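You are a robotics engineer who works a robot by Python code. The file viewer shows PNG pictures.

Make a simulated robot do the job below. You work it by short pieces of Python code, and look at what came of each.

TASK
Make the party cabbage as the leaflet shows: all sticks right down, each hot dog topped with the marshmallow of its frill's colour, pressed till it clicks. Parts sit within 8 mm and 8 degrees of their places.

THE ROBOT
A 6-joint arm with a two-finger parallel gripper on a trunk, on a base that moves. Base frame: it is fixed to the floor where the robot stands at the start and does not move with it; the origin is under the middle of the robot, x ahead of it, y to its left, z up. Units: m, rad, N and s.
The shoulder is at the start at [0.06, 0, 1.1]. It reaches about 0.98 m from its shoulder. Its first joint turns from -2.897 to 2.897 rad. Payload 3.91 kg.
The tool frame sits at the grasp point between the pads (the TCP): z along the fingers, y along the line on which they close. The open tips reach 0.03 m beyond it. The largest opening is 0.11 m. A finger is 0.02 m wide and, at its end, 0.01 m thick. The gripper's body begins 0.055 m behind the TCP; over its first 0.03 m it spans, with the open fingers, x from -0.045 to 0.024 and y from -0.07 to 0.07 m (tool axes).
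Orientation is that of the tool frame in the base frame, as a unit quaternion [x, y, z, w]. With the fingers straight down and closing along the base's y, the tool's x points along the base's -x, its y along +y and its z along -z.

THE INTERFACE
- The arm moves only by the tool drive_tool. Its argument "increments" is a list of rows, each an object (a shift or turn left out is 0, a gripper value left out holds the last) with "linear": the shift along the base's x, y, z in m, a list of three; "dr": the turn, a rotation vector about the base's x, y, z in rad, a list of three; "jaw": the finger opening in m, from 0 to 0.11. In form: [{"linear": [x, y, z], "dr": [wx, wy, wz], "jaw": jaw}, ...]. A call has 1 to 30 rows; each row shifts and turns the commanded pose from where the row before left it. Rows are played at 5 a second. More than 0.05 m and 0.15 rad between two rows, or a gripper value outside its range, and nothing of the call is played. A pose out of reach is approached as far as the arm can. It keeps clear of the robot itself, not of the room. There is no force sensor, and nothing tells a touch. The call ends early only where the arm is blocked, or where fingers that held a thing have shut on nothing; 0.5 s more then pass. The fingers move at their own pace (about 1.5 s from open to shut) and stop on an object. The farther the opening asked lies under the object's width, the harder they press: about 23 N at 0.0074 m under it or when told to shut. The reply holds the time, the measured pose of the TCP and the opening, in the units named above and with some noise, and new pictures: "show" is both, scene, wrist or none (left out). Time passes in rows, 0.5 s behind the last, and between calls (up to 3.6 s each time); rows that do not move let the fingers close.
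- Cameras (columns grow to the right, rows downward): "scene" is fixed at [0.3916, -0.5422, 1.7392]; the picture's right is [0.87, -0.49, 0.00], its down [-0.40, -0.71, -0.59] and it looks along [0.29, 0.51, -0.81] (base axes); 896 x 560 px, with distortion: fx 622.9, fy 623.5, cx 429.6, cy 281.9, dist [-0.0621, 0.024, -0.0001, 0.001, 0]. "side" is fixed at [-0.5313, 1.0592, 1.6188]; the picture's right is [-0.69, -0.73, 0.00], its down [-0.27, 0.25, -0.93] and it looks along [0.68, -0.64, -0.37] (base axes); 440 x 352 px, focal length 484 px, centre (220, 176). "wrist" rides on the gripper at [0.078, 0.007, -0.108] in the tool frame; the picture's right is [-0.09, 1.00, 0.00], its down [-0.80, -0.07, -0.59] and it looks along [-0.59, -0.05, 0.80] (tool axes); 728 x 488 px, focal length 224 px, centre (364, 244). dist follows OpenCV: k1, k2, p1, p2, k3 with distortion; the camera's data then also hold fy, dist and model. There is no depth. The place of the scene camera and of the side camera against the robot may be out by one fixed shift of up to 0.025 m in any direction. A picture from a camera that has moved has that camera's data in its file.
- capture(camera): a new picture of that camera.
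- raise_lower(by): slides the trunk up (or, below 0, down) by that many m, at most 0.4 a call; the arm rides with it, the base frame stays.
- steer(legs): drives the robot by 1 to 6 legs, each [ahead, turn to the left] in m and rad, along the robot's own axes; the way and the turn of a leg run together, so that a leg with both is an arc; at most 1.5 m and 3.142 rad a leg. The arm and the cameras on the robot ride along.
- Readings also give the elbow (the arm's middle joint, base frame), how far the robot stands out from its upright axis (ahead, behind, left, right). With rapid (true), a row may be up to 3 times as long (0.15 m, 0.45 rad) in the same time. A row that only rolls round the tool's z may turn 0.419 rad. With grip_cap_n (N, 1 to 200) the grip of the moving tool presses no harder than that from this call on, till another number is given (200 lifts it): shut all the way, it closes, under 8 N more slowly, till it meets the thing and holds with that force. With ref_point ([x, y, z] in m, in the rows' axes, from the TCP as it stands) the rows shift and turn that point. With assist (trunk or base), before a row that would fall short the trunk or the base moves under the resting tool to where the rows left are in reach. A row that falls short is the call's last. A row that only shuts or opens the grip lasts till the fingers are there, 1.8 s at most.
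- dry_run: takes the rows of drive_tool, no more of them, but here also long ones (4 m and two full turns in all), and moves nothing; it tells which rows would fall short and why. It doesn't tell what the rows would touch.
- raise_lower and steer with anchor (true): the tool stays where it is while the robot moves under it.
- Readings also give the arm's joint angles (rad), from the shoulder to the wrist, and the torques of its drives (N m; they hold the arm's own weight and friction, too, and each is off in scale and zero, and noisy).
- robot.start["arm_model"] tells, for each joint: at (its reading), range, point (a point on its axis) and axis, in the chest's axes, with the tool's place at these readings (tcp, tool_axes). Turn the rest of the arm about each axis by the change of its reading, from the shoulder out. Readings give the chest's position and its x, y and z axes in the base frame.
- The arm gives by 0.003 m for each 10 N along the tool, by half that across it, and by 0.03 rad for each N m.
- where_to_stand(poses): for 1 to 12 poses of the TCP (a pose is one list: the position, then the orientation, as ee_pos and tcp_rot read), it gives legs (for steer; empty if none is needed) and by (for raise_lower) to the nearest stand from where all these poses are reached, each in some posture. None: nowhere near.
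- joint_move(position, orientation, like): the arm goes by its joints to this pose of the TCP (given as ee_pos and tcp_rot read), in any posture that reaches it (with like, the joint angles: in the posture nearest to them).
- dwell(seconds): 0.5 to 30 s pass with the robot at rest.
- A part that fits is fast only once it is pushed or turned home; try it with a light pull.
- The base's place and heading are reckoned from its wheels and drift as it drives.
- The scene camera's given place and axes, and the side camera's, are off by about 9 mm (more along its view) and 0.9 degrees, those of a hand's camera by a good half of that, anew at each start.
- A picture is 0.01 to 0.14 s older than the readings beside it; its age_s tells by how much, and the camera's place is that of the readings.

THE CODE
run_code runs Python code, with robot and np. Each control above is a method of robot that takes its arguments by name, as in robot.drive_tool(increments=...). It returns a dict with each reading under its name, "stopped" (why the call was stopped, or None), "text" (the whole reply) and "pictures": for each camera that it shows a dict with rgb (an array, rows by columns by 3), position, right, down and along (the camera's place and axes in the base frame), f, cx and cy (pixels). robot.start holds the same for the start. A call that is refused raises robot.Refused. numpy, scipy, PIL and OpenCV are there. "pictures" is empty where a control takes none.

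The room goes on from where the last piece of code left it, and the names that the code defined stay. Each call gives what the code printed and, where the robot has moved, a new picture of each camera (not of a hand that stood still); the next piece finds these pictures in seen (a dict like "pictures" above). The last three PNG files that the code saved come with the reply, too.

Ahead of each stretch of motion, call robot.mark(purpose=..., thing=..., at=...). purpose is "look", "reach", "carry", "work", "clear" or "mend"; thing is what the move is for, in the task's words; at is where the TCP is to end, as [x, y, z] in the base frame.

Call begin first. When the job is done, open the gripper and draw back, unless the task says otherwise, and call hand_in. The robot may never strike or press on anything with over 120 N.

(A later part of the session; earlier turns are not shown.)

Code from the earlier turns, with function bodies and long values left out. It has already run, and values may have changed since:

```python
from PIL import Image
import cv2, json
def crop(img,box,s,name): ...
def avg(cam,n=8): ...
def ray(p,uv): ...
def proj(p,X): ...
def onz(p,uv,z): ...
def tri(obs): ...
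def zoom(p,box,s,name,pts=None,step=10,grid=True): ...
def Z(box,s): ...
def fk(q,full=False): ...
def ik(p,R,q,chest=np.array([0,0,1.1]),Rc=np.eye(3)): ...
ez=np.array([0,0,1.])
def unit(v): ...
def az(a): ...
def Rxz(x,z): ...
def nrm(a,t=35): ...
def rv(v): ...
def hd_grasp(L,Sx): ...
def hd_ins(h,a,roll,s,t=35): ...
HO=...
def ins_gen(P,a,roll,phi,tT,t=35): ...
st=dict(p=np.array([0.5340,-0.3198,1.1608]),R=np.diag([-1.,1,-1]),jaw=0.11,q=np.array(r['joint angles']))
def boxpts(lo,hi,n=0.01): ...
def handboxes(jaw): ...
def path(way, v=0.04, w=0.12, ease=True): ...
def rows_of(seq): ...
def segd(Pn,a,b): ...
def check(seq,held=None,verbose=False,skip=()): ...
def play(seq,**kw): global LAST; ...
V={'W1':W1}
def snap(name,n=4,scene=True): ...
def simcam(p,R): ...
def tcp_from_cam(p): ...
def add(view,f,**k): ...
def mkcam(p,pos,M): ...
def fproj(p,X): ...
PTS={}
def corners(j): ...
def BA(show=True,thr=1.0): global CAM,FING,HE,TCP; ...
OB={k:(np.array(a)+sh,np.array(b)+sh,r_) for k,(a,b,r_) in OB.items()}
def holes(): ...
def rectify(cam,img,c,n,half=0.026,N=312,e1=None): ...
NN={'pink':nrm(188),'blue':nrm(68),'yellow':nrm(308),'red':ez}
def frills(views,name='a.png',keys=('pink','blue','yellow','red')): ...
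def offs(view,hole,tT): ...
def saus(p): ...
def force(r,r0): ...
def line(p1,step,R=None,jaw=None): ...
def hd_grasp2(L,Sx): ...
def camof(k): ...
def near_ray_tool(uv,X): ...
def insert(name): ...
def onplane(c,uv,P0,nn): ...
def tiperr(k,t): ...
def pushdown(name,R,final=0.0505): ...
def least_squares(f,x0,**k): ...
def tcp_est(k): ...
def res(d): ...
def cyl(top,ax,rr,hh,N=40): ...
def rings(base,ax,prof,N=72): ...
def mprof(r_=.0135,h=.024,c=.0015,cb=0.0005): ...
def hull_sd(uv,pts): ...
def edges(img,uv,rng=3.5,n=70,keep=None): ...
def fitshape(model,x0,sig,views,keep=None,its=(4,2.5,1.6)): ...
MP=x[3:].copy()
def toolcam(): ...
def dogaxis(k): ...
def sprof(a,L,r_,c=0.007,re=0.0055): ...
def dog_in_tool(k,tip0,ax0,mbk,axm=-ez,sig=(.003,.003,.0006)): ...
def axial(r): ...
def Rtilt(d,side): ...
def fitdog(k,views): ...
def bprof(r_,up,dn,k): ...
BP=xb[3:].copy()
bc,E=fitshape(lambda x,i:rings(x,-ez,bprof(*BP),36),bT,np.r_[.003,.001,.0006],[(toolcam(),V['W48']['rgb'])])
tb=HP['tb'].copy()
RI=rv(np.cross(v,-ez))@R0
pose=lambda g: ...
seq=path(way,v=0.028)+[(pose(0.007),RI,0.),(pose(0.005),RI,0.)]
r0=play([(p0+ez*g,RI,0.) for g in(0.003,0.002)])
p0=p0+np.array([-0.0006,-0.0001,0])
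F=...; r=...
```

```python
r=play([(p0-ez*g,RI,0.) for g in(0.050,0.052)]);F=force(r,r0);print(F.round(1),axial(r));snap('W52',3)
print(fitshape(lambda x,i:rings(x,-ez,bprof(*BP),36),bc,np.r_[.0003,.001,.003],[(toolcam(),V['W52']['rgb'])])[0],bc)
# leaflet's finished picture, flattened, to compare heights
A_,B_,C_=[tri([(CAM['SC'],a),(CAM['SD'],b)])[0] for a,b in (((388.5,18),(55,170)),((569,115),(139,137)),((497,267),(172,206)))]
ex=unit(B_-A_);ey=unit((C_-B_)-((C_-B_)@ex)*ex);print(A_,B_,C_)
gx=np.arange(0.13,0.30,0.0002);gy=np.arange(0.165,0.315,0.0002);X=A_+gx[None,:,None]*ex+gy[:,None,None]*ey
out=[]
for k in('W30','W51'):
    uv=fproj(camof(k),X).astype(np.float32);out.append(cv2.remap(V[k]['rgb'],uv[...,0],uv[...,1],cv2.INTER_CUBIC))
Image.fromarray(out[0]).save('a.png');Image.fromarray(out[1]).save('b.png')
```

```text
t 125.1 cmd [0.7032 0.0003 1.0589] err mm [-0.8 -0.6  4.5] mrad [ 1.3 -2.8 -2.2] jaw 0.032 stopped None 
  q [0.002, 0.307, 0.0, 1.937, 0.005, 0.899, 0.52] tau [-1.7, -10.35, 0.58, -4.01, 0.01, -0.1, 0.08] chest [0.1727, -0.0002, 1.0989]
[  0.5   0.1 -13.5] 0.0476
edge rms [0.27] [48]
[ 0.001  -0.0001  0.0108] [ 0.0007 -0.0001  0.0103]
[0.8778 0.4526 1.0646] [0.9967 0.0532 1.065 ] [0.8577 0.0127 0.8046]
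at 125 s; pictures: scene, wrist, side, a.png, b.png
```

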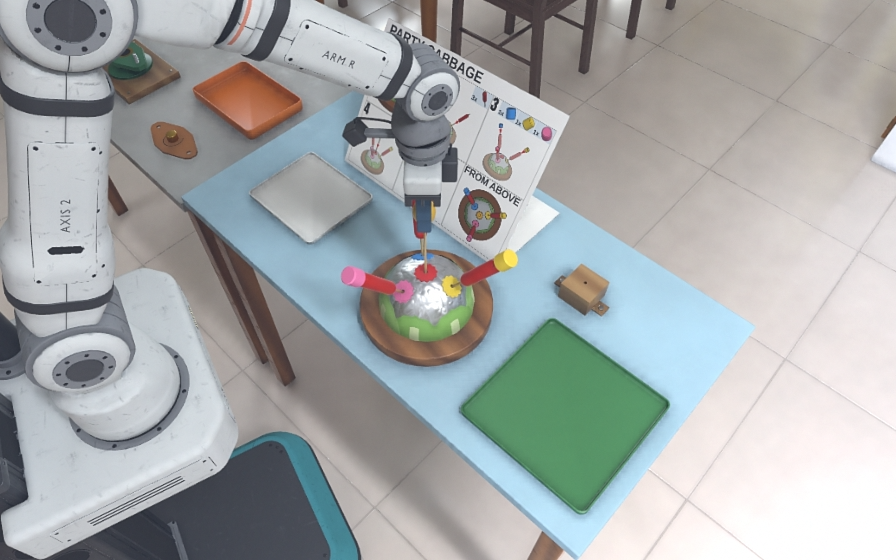

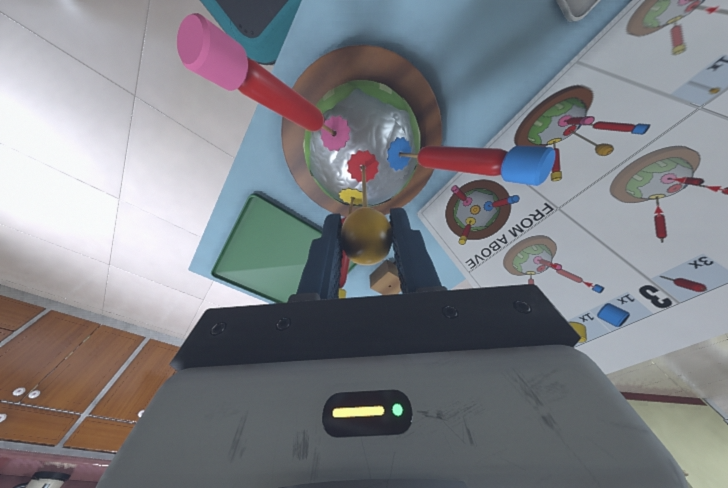

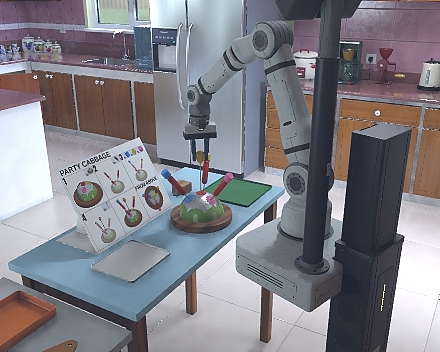

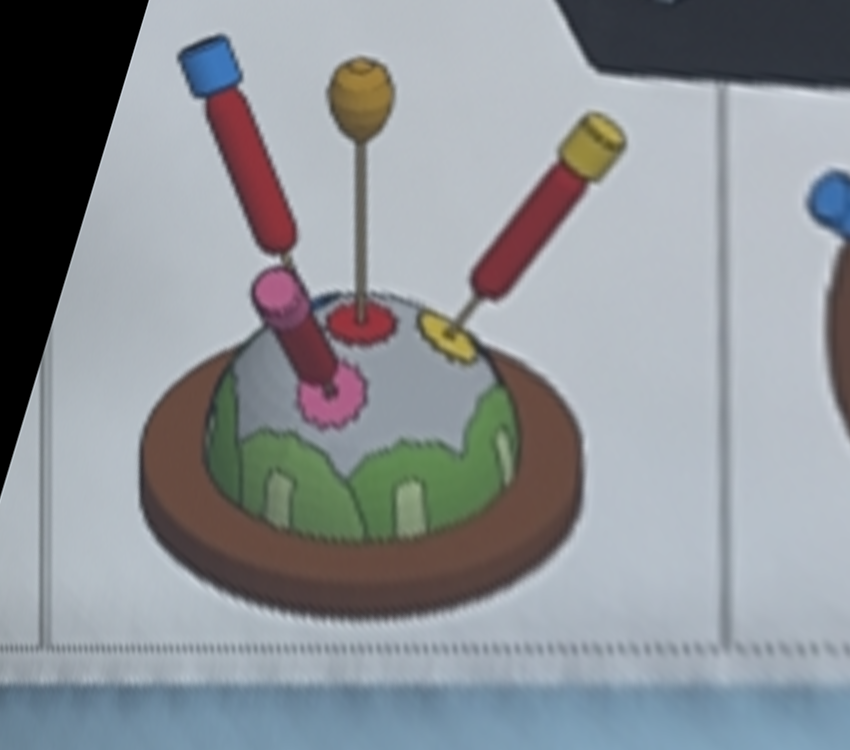

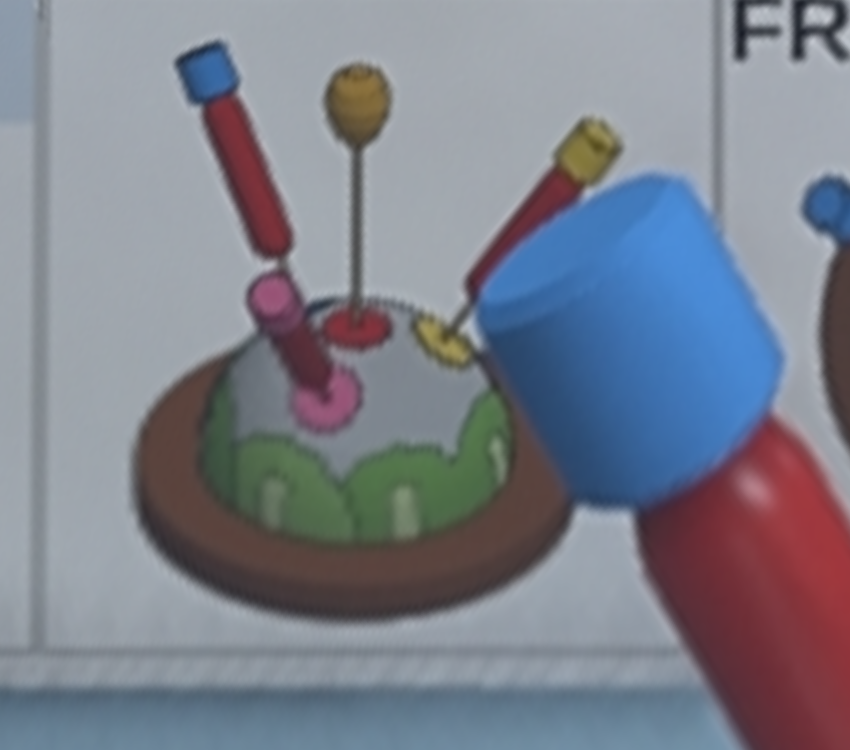

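```python
pe=p0-ez*0.048;pend=pe+np.array([-0.10,0.03,0.15])
robot.mark(purpose='clear',thing='balloon stick',at=[float(x) for x in pend])
save=dict(st);st['p']=pe;st['jaw']=0.065
seq=path([(pe+ez*0.07,RI,0.08),(pend,RI,0.11)],v=0.03);st.update(save)
play([(pe,RI,0.),(pe,RI,0.065)]+seq)
LAST=robot.dwell(seconds=1.0);snap('W53',6)
zoom(V['sW53'],(325,150,535,375),5,'a.png',step=20);zoom(V['dW53'],(150,135,250,240),9,'b.png')
c=camof('W53');CAM['W53']=c
for k in('blue','pink','yellow'):
    piv=PTS[k]-NN[k]*0.023;nom=PTS[k]+NN[k]*0.1195;u0=nrm(HO[k][1],37)
    x,E=fitshape(lambda x,i:rings(x,unit(x-piv),mprof(*MP)),piv+u0*0.1425,np.r_[.004,.004,.004],[(CAM['SC'],V['sW53']['rgb']),(c,V['W53']['rgb']),(CAM['SD'],V['dW53']['rgb'])],its=(2.5,1.6))
    print(k,'marshmallow off nominal mm',(np.linalg.norm(x-nom)*1e3).round(1),'along',((x-nom)@NN[k]*1e3).round(1),'angle',np.degrees(np.arccos(unit(x-piv)@NN[k])).round(1))
piv=PTS['red']-ez*.023
x,E=fitshape(lambda x,i:rings(x,unit(x-piv),bprof(*BP),36),PTS['red']+ez*.143,np.r_[.006,.006,.004],[(CAM['SC'],V['sW53']['rgb']),(c,V['W53']['rgb']),(CAM['SD'],V['dW53']['rgb'])],its=(7,4,2.5,1.6));print('balloon',(x-PTS['red'])*1e3,np.degrees(np.arccos(unit(x-piv)[2])))
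g=lambda k,b:cv2.cvtColor(V[k]['rgb'][b[1]:b[3],b[0]:b[2]],cv2.COLOR_RGB2GRAY).astype(np.float32)
for nm,b in dict(plate=(350,305,505,375),tray=(540,470,640,525),white=(245,180,320,250),leaf=(480,90,580,200)).items(): print(nm,np.round(cv2.phaseCorrelate(g('SC',b),g('sW53',b))[0],2))
```

```text
t 128.4 cmd [0.6032 0.0303 1.2129] err mm [-2.7  0.5  1. ] mrad [-4.5 -1.3 -2.2] jaw 0.1084 stopped None 
  q [-0.082, -0.079, 0.0, 1.976, -0.002, 1.246, 0.607] tau [-0.84, -9.22, 0.35, -8.86, 0.16, 0.15, -0.04] chest [0.173, -0.0001, 1.099]
edge rms [0.13, 0.2, 0.24] [67, 50, 68]
blue marshmallow off nominal mm 6.1 along 1.2 angle 2.4
edge rms [0.12, 0.14, 0.3] [68, 62, 61]
pink marshmallow off nominal mm 5.8 along 0.4 angle 2.3
edge rms [0.12, 0.16, 0.19] [69, 64, 62]
yellow marshmallow off nominal mm 6.2 along 0.3 angle 2.5
edge rms [0.23, 0.21, 0.46] [69, 64, 60]
balloon [  7.5589  -4.5114 143.0364] 3.0348182903298246
plate [-0.02  0.  ]
tray [ 0.04 -0.  ]
white [ 0.79 -0.1 ]
leaf [-0. -0.]
at 129 s; pictures: scene, wrist, side, a.png, b.png
```

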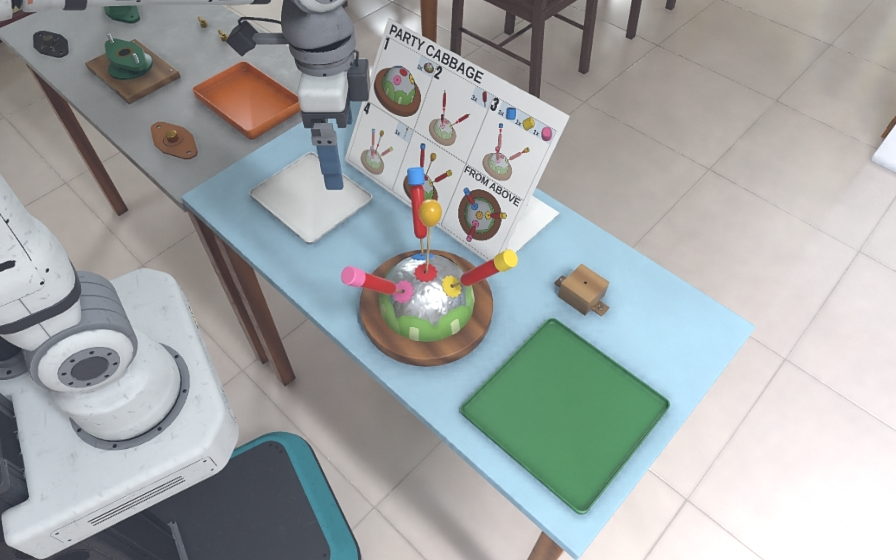

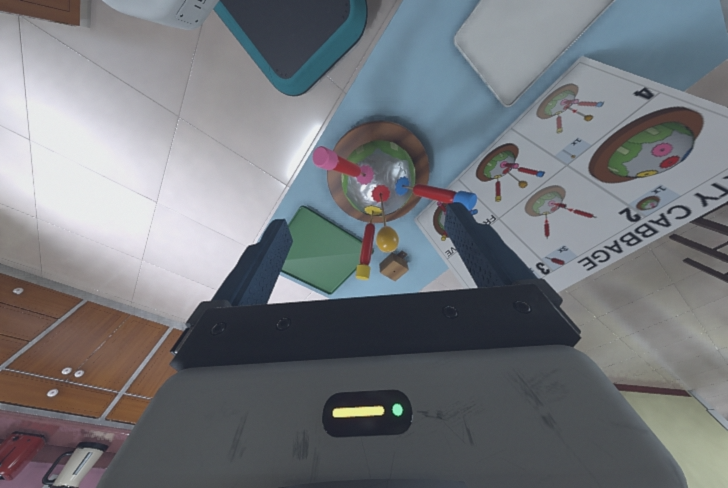

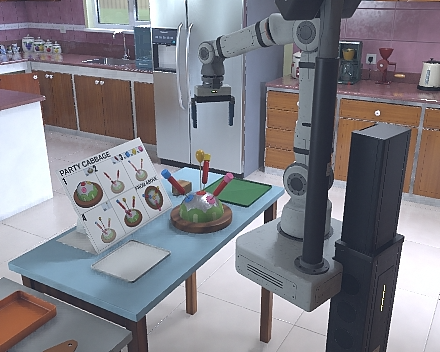

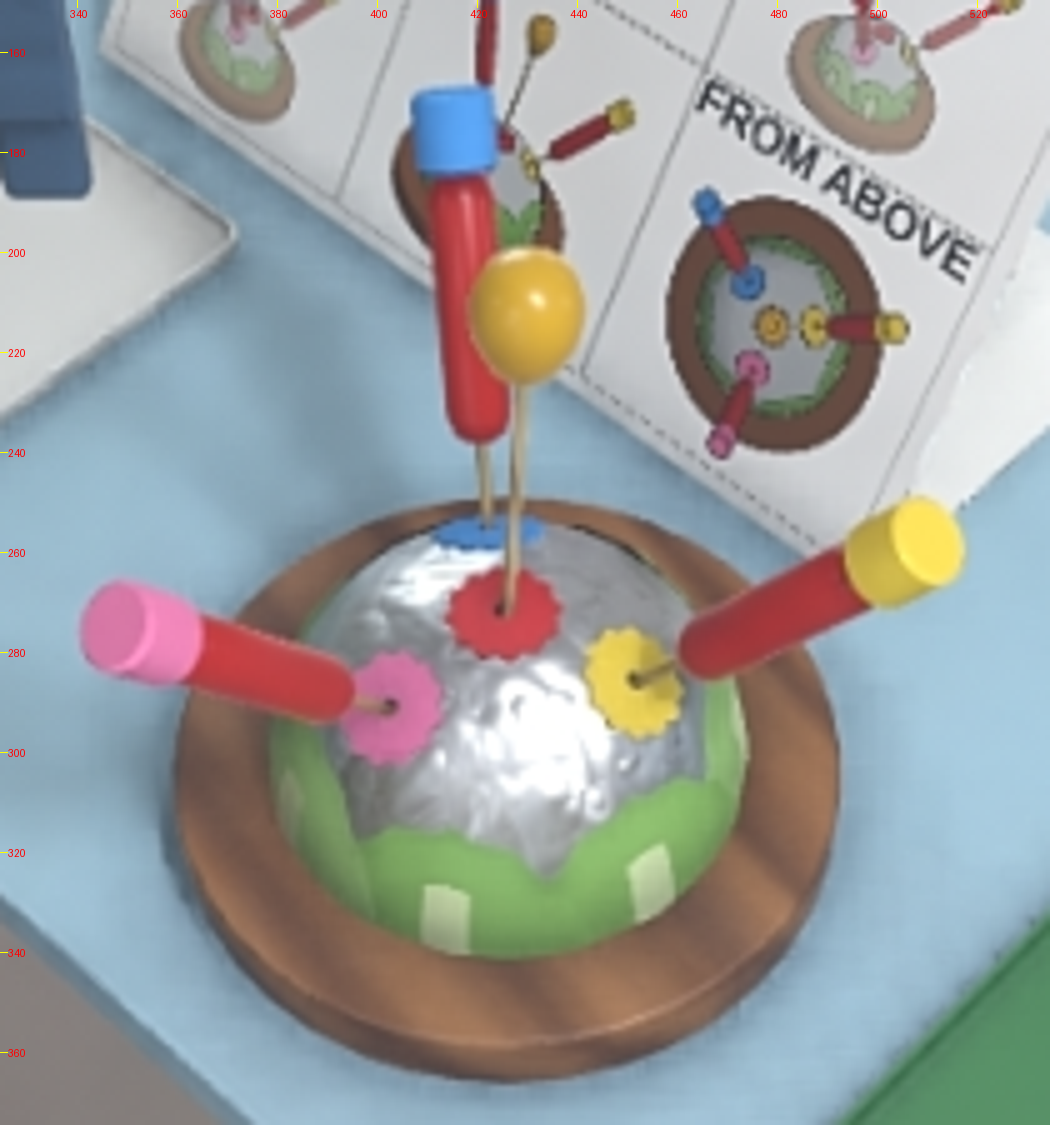

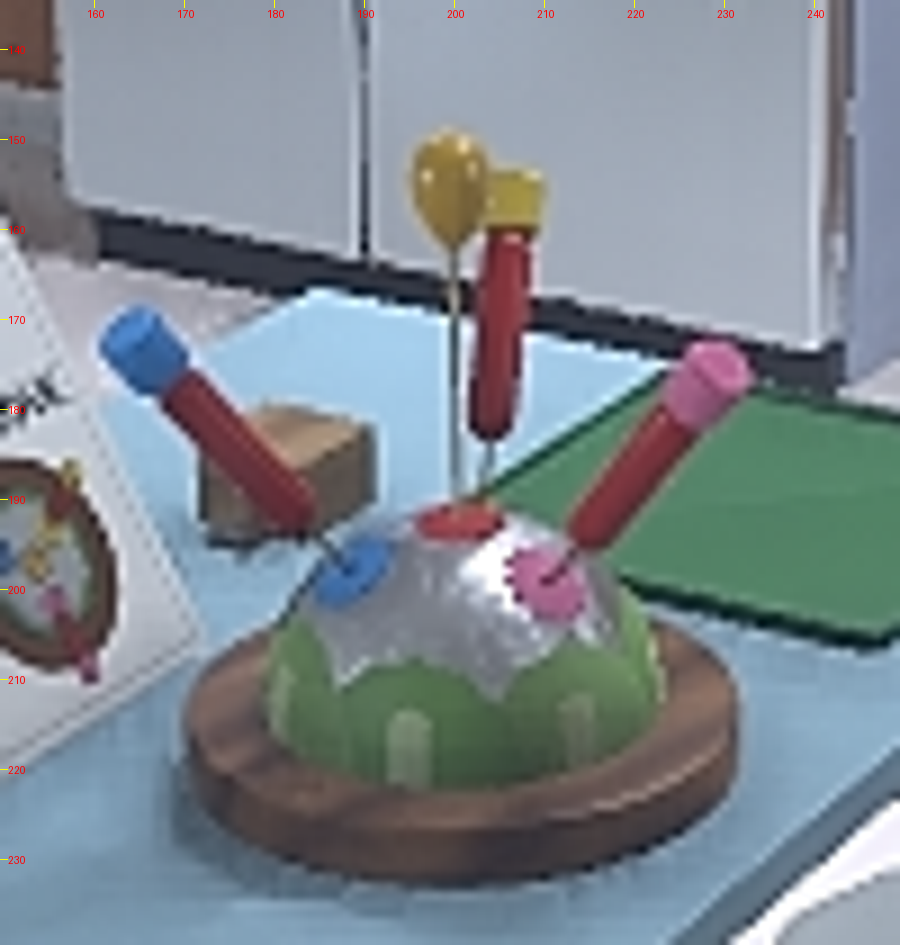

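```python
snap('W54',8);c=camof('W54')
zoom(V['W54'],(355,170,420,265),11,'a.png',pts=fproj(c,np.array([PTS['red'],PTS['yellow'],PTS['pink'],PTS['blue'],PTS['red']+ez*.143])))
zoom(V['sW54'],(405,190,450,285),11,'b.png',pts=fproj(CAM['SC'],PTS['red']+np.outer(np.linspace(0,.143,6),ez)))
for vs in ([(CAM['SC'],V['sW54']['rgb'])],[(c,V['W54']['rgb'])]):
    x,E=fitshape(lambda x,i:rings(x,unit(x-piv),bprof(*BP),36),PTS['red']+np.array([.007,-.004,.143]),np.r_[.006,.006,.0002],vs,its=(3,2,1.6));d=x-PTS['red'];print(d*1e3,'r',np.hypot(*d[:2])*1e3,'a,b',d@az(8)*1e3,d@az(98)*1e3)
frills(['W9','W22','W17'],'c.png',keys=('red',))
```

```text
edge rms [0.26] [69]
[  7.3493  -4.6    143.0146] r 8.670182760246297 a,b 6.637551144202653 -5.578080664903131
edge rms [0.2] [68]
[  8.3382  -4.5474 142.965 ] r 9.497575461938172 a,b 7.624149574927878 -5.663592756752303
at 129 s; pictures: a.png, b.png, c.png
```

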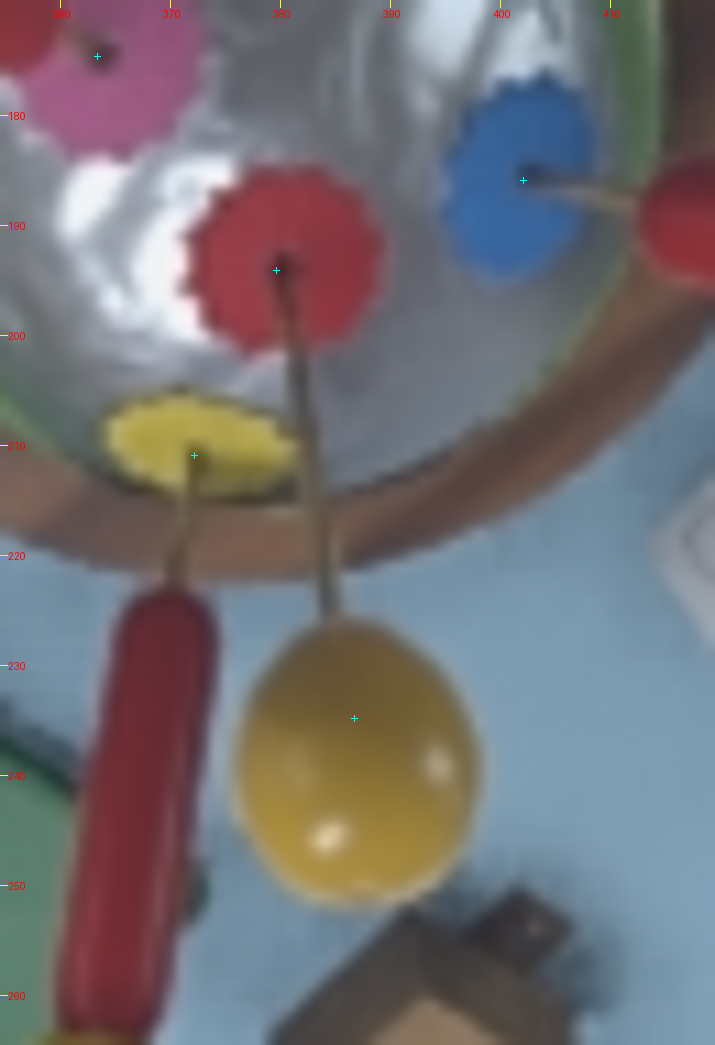

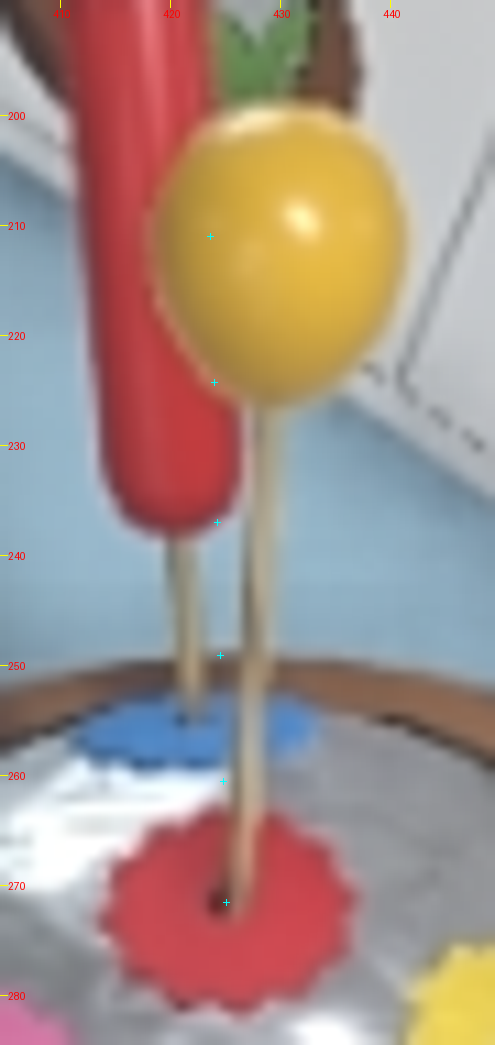

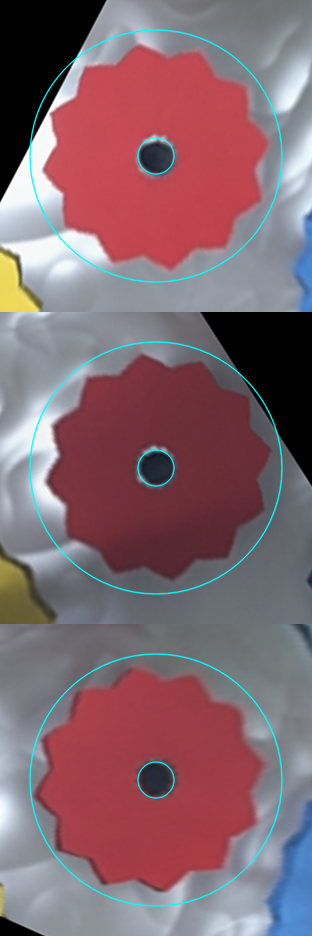

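```python
RB=Rxz(az(188),-ez);tgt=PTS['red']+ez*0.143+az(8)*0.0055;pB=tgt+ez*0.02+np.array([0.001,0.0003,0])
robot.mark(purpose='mend',thing='balloon stick',at=[float(x) for x in pB])
OB['balloon']=(x,x,.018);del OB['bstick']
seq=path([(pB+ez*0.06,RB,0.065),(pB,RB,0.056)],v=0.03);check(seq)
r0=play(seq);snap('W55');tiperr('W55',np.array([0,0,.02]))
def ballpos(k,x0):
    x1,_=fitshape(lambda x,i:rings(x,unit(x-piv),bprof(*BP),36),x0,np.r_[.006,.006,.0002],[(camof(k),V[k]['rgb'])],its=(6,3,1.6));d=x1-PTS['red'];print(k,'a,b',(d@az(8)*1e3).round(1),(d@az(98)*1e3).round(1));return x1
x1=ballpos('W55',x);p,R=tcp_est('W55');print('balloon in tool',R.T@(x1-p),'hole in tool',R.T@(PTS['red']-p))
zoom(V['W55'],(305,130,425,280),7,'a.png',pts=fproj(camof('W55'),PTS['red']))
```

```text
n 10 qend [-0.    0.31  0.    1.91 -0.    0.92 -0.14] max dq [0.02 0.06 0.   0.05 0.   0.06 0.13]
{'balloon': (0.004, 'fR', 9)}
t 131.7 cmd [0.7077 0.0005 1.0714] err mm [-1.9 -0.3 -0.1] mrad [-0.3  4.  -1.6] jaw 0.056 stopped None 
  q [0.0, 0.307, 0.0, 1.911, 0.002, 0.929, -0.141] tau [-1.01, -17.38, 0.73, -7.73, 0.04, 0.04, 0.01] chest [0.1731, -0.0, 1.099]
W55 tip err cam [-1.3 -0.5 -0.7] fk [-1.  -0.2 -0.3] read [-2.  -0.3 -0.1]
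edge rms [0.26] [69]
W55 a,b 6.3 -5.5
balloon in tool [-0.0007 -0.0055  0.0186] hole in tool [ 0.0051 -0.0001  0.1628]
at 132 s; pictures: scene, wrist, side, a.png
```

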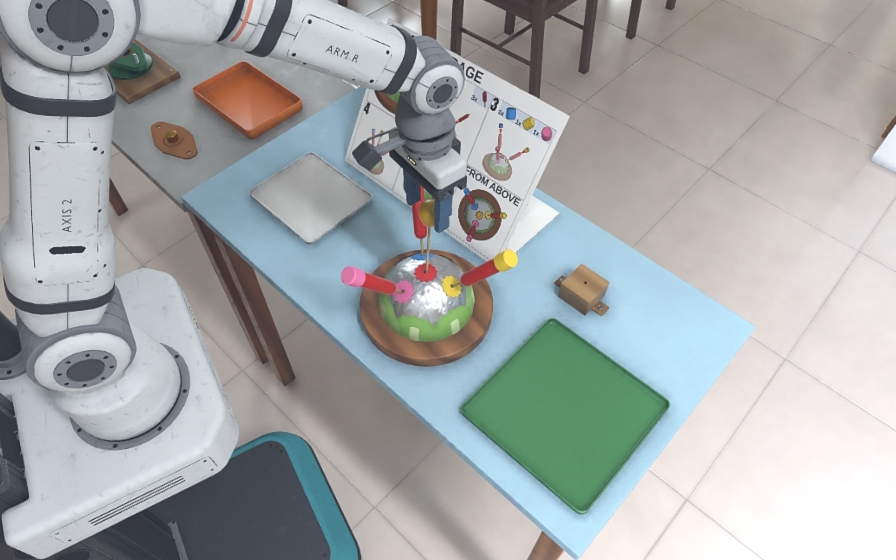

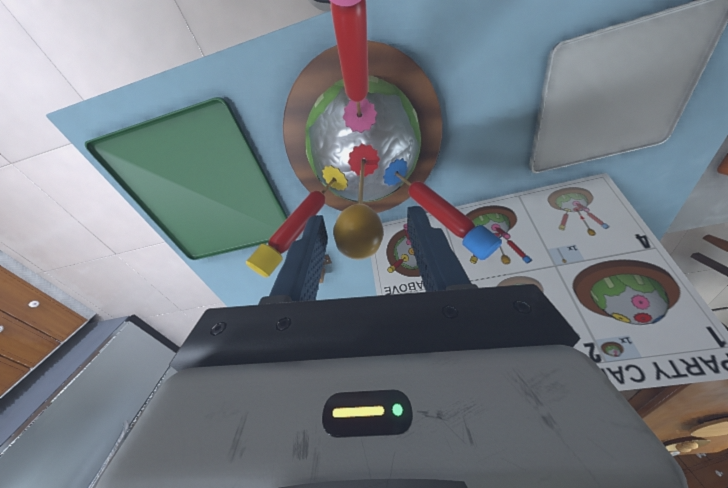

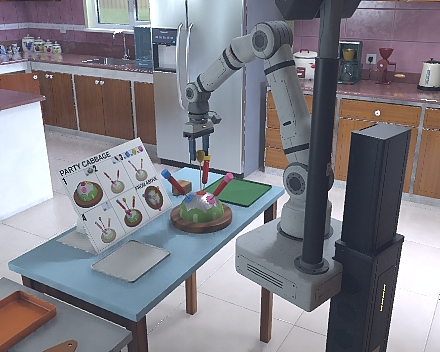

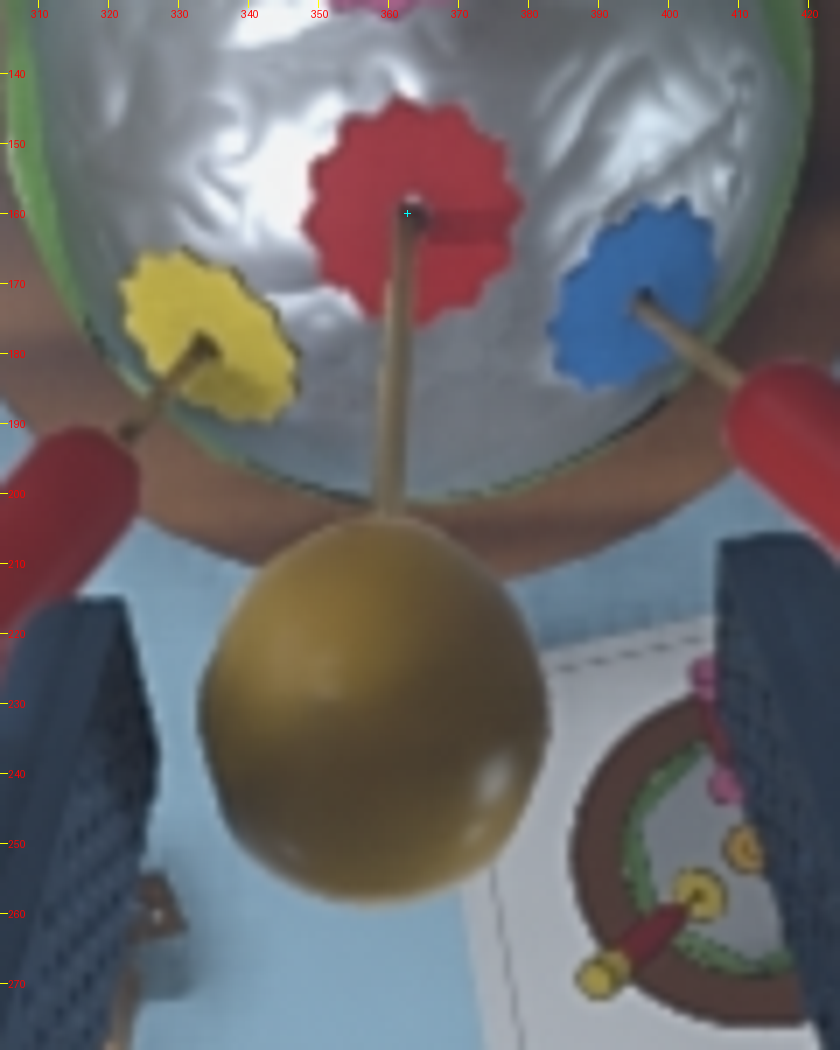

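```python
pB=pB+RB[:,1]*0.0012
play([(pB,RB,j) for j in(0.052,0.048,0.0445,0.041,0.0375,0.034,0.034,0.034)]);snap('W56',3)
x2=ballpos('W56',x1+az(98)*.0055)
play([(pB,RB,0.056),(pB,RB,0.056),(pB,RB,0.056)]);snap('W57',3)
x3=ballpos('W57',x2)
im=np.hstack([V[k]['rgb'][130:280,310:425] for k in('W56','W57')]);Image.fromarray(im).resize((230*6,150*6),Image.BICUBIC).save('a.png')
```

```text
t 133.5 cmd [0.7076 0.0017 1.0714] err mm [-1.  -0.1 -0.2] mrad [-2.1  1.9  2.4] jaw 0.0341 stopped None 
  q [-0.005, 0.304, 0.0, 1.916, -0.002, 0.923, -0.134] tau [-1.13, -17.28, 0.56, -7.67, 0.08, 0.03, -0.04] chest [0.173, -0.0, 1.099]
edge rms [0.35] [61]
W56 a,b 6.1 1.3
t 134.7 cmd [0.7076 0.0017 1.0714] err mm [-0.8 -0.1 -0.4] mrad [-2.1  1.9  2.4] jaw 0.0564 stopped None 
  q [-0.005, 0.305, 0.0, 1.916, -0.002, 0.923, -0.134] tau [-1.21, -17.31, 0.68, -7.66, 0.07, 0.08, -0.03] chest [0.173, -0.0, 1.099]
edge rms [0.24] [65]
W57 a,b 6.2 1.4
at 135 s; pictures: scene, wrist, side, a.png
```

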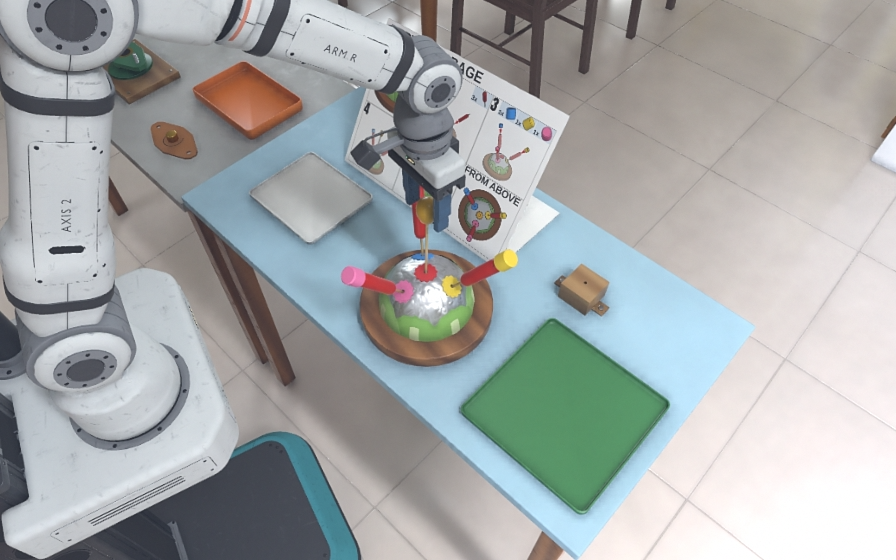

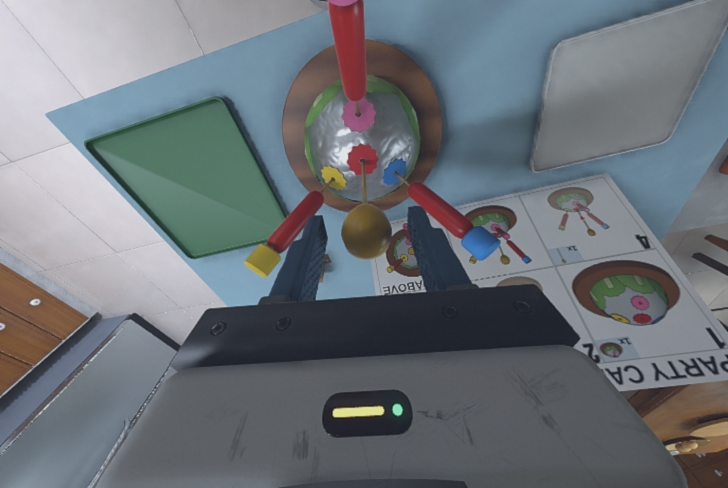

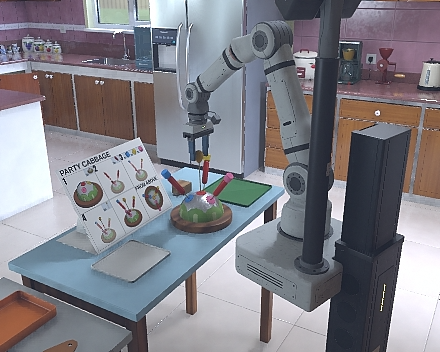

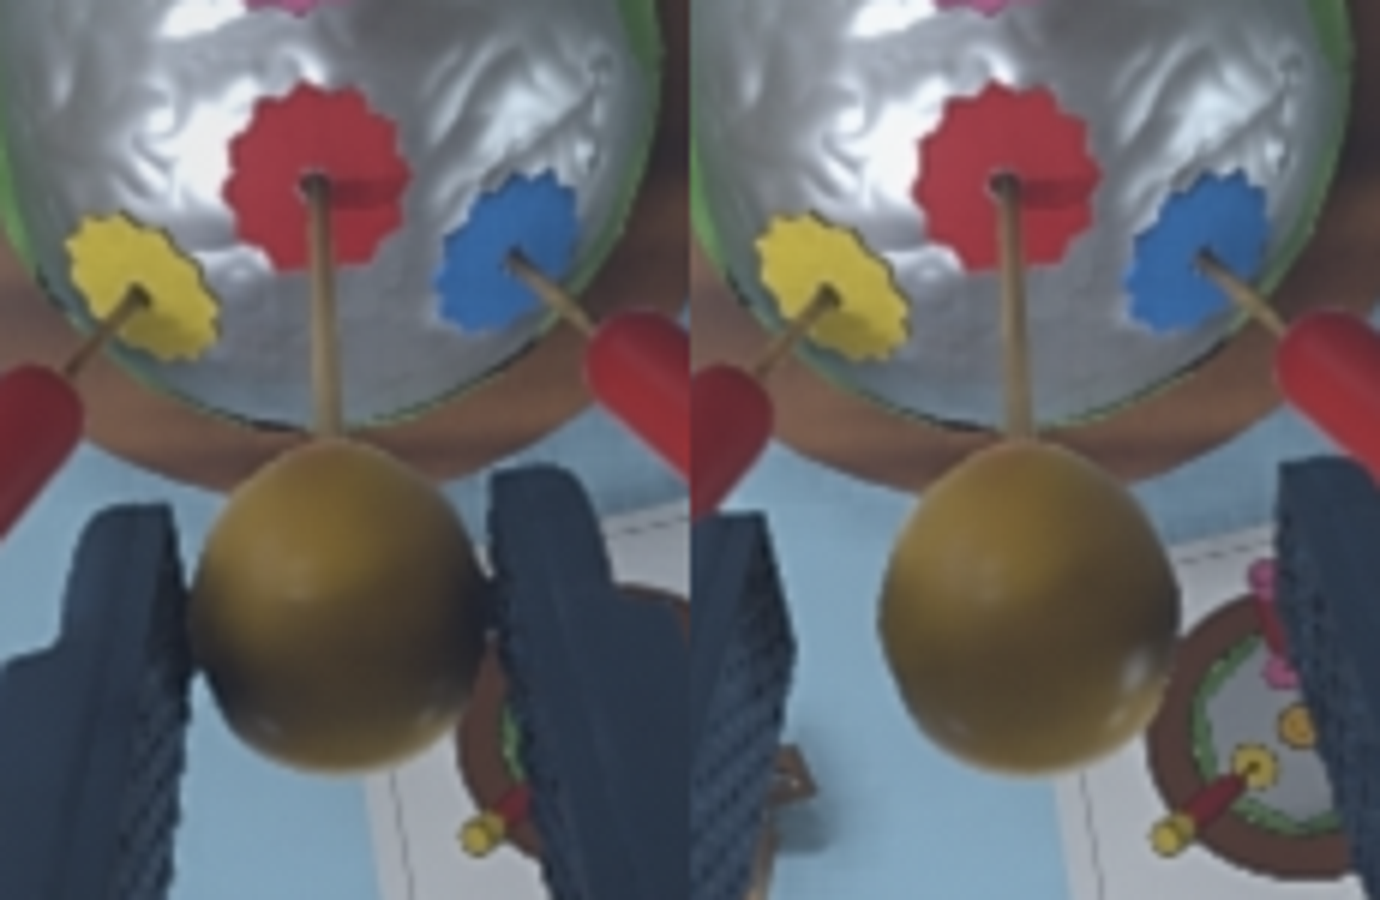

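```python
pend=pB+np.array([-0.10,0.03,0.14])
robot.mark(purpose='clear',thing='balloon stick',at=[float(x) for x in pend])
play(path([(pB+ez*0.065,RB,0.08),(pend,RB,0.11)],v=0.03));snap('W58',6)
def ballscene(k):
    x1,_=fitshape(lambda x,i:rings(x,unit(x-piv),bprof(*BP),36),x3,np.r_[.006,.006,.002],[(CAM['SC'],V['s'+k]['rgb']),(camof(k),V[k]['rgb'])],its=(5,3,1.6));d=x1-PTS['red'];print(k,'a,b,h',(d@az(8)*1e3).round(1),(d@az(98)*1e3).round(1),(d[2]*1e3).round(1),'r',(np.hypot(*d[:2])*1e3).round(1))
ballscene('W58')
LAST=robot.dwell(seconds=3.0);print(LAST['time'],LAST['gripper_width']);snap('W59',6);ballscene('W59')
zoom(V['sW59'],(325,150,535,375),5,'a.png',step=20)
```

```text
t 137.6 cmd [0.6076 0.0317 1.2114] err mm [-0.6  0.3  0.9] mrad [0.  0.  2.4] jaw 0.1081 stopped None 
  q [-0.086, -0.061, 0.0, 1.96, 0.0, 1.243, -0.054] tau [-1.01, -9.49, 0.69, -8.91, 0.08, 0.16, -0.01] chest [0.1728, -0.0, 1.099]
edge rms [0.19, 0.18] [69, 69]
W58 a,b,h 6.9 1.8 143.1 r 7.1
140.6 0.1081
edge rms [0.23, 0.17] [69, 66]
W59 a,b,h 6.8 1.9 143.0 r 7.0
at 141 s; pictures: scene, wrist, side, a.png
```

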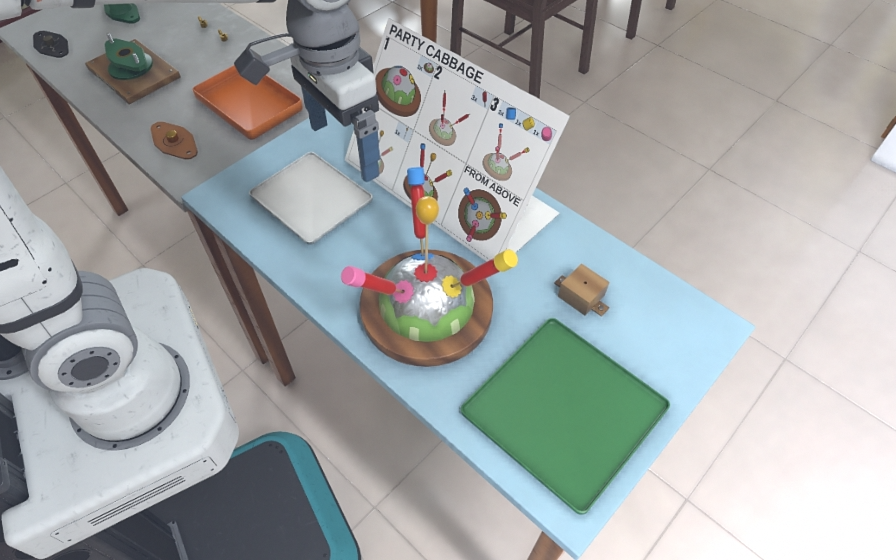

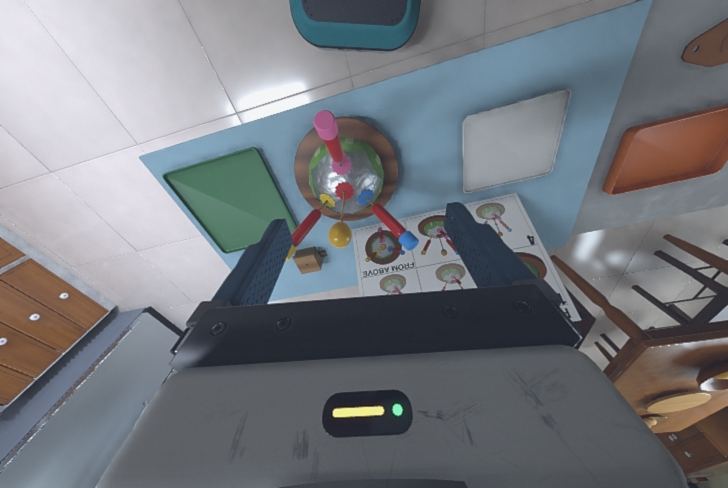

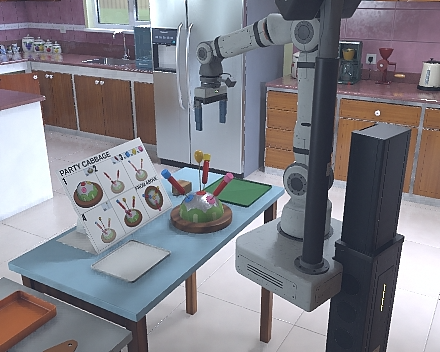

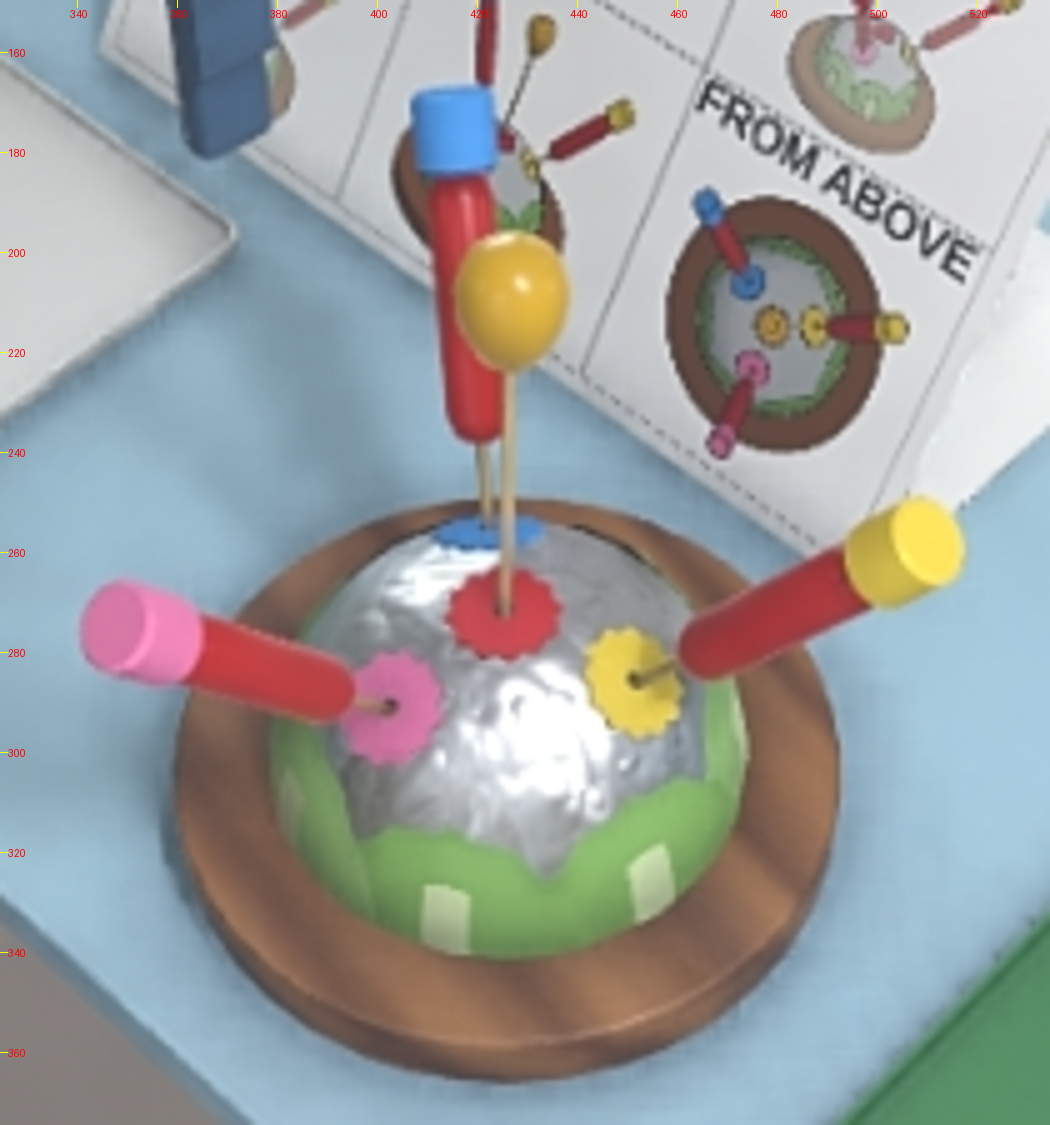

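Request:
hand_in()

```text
Handed in.
```

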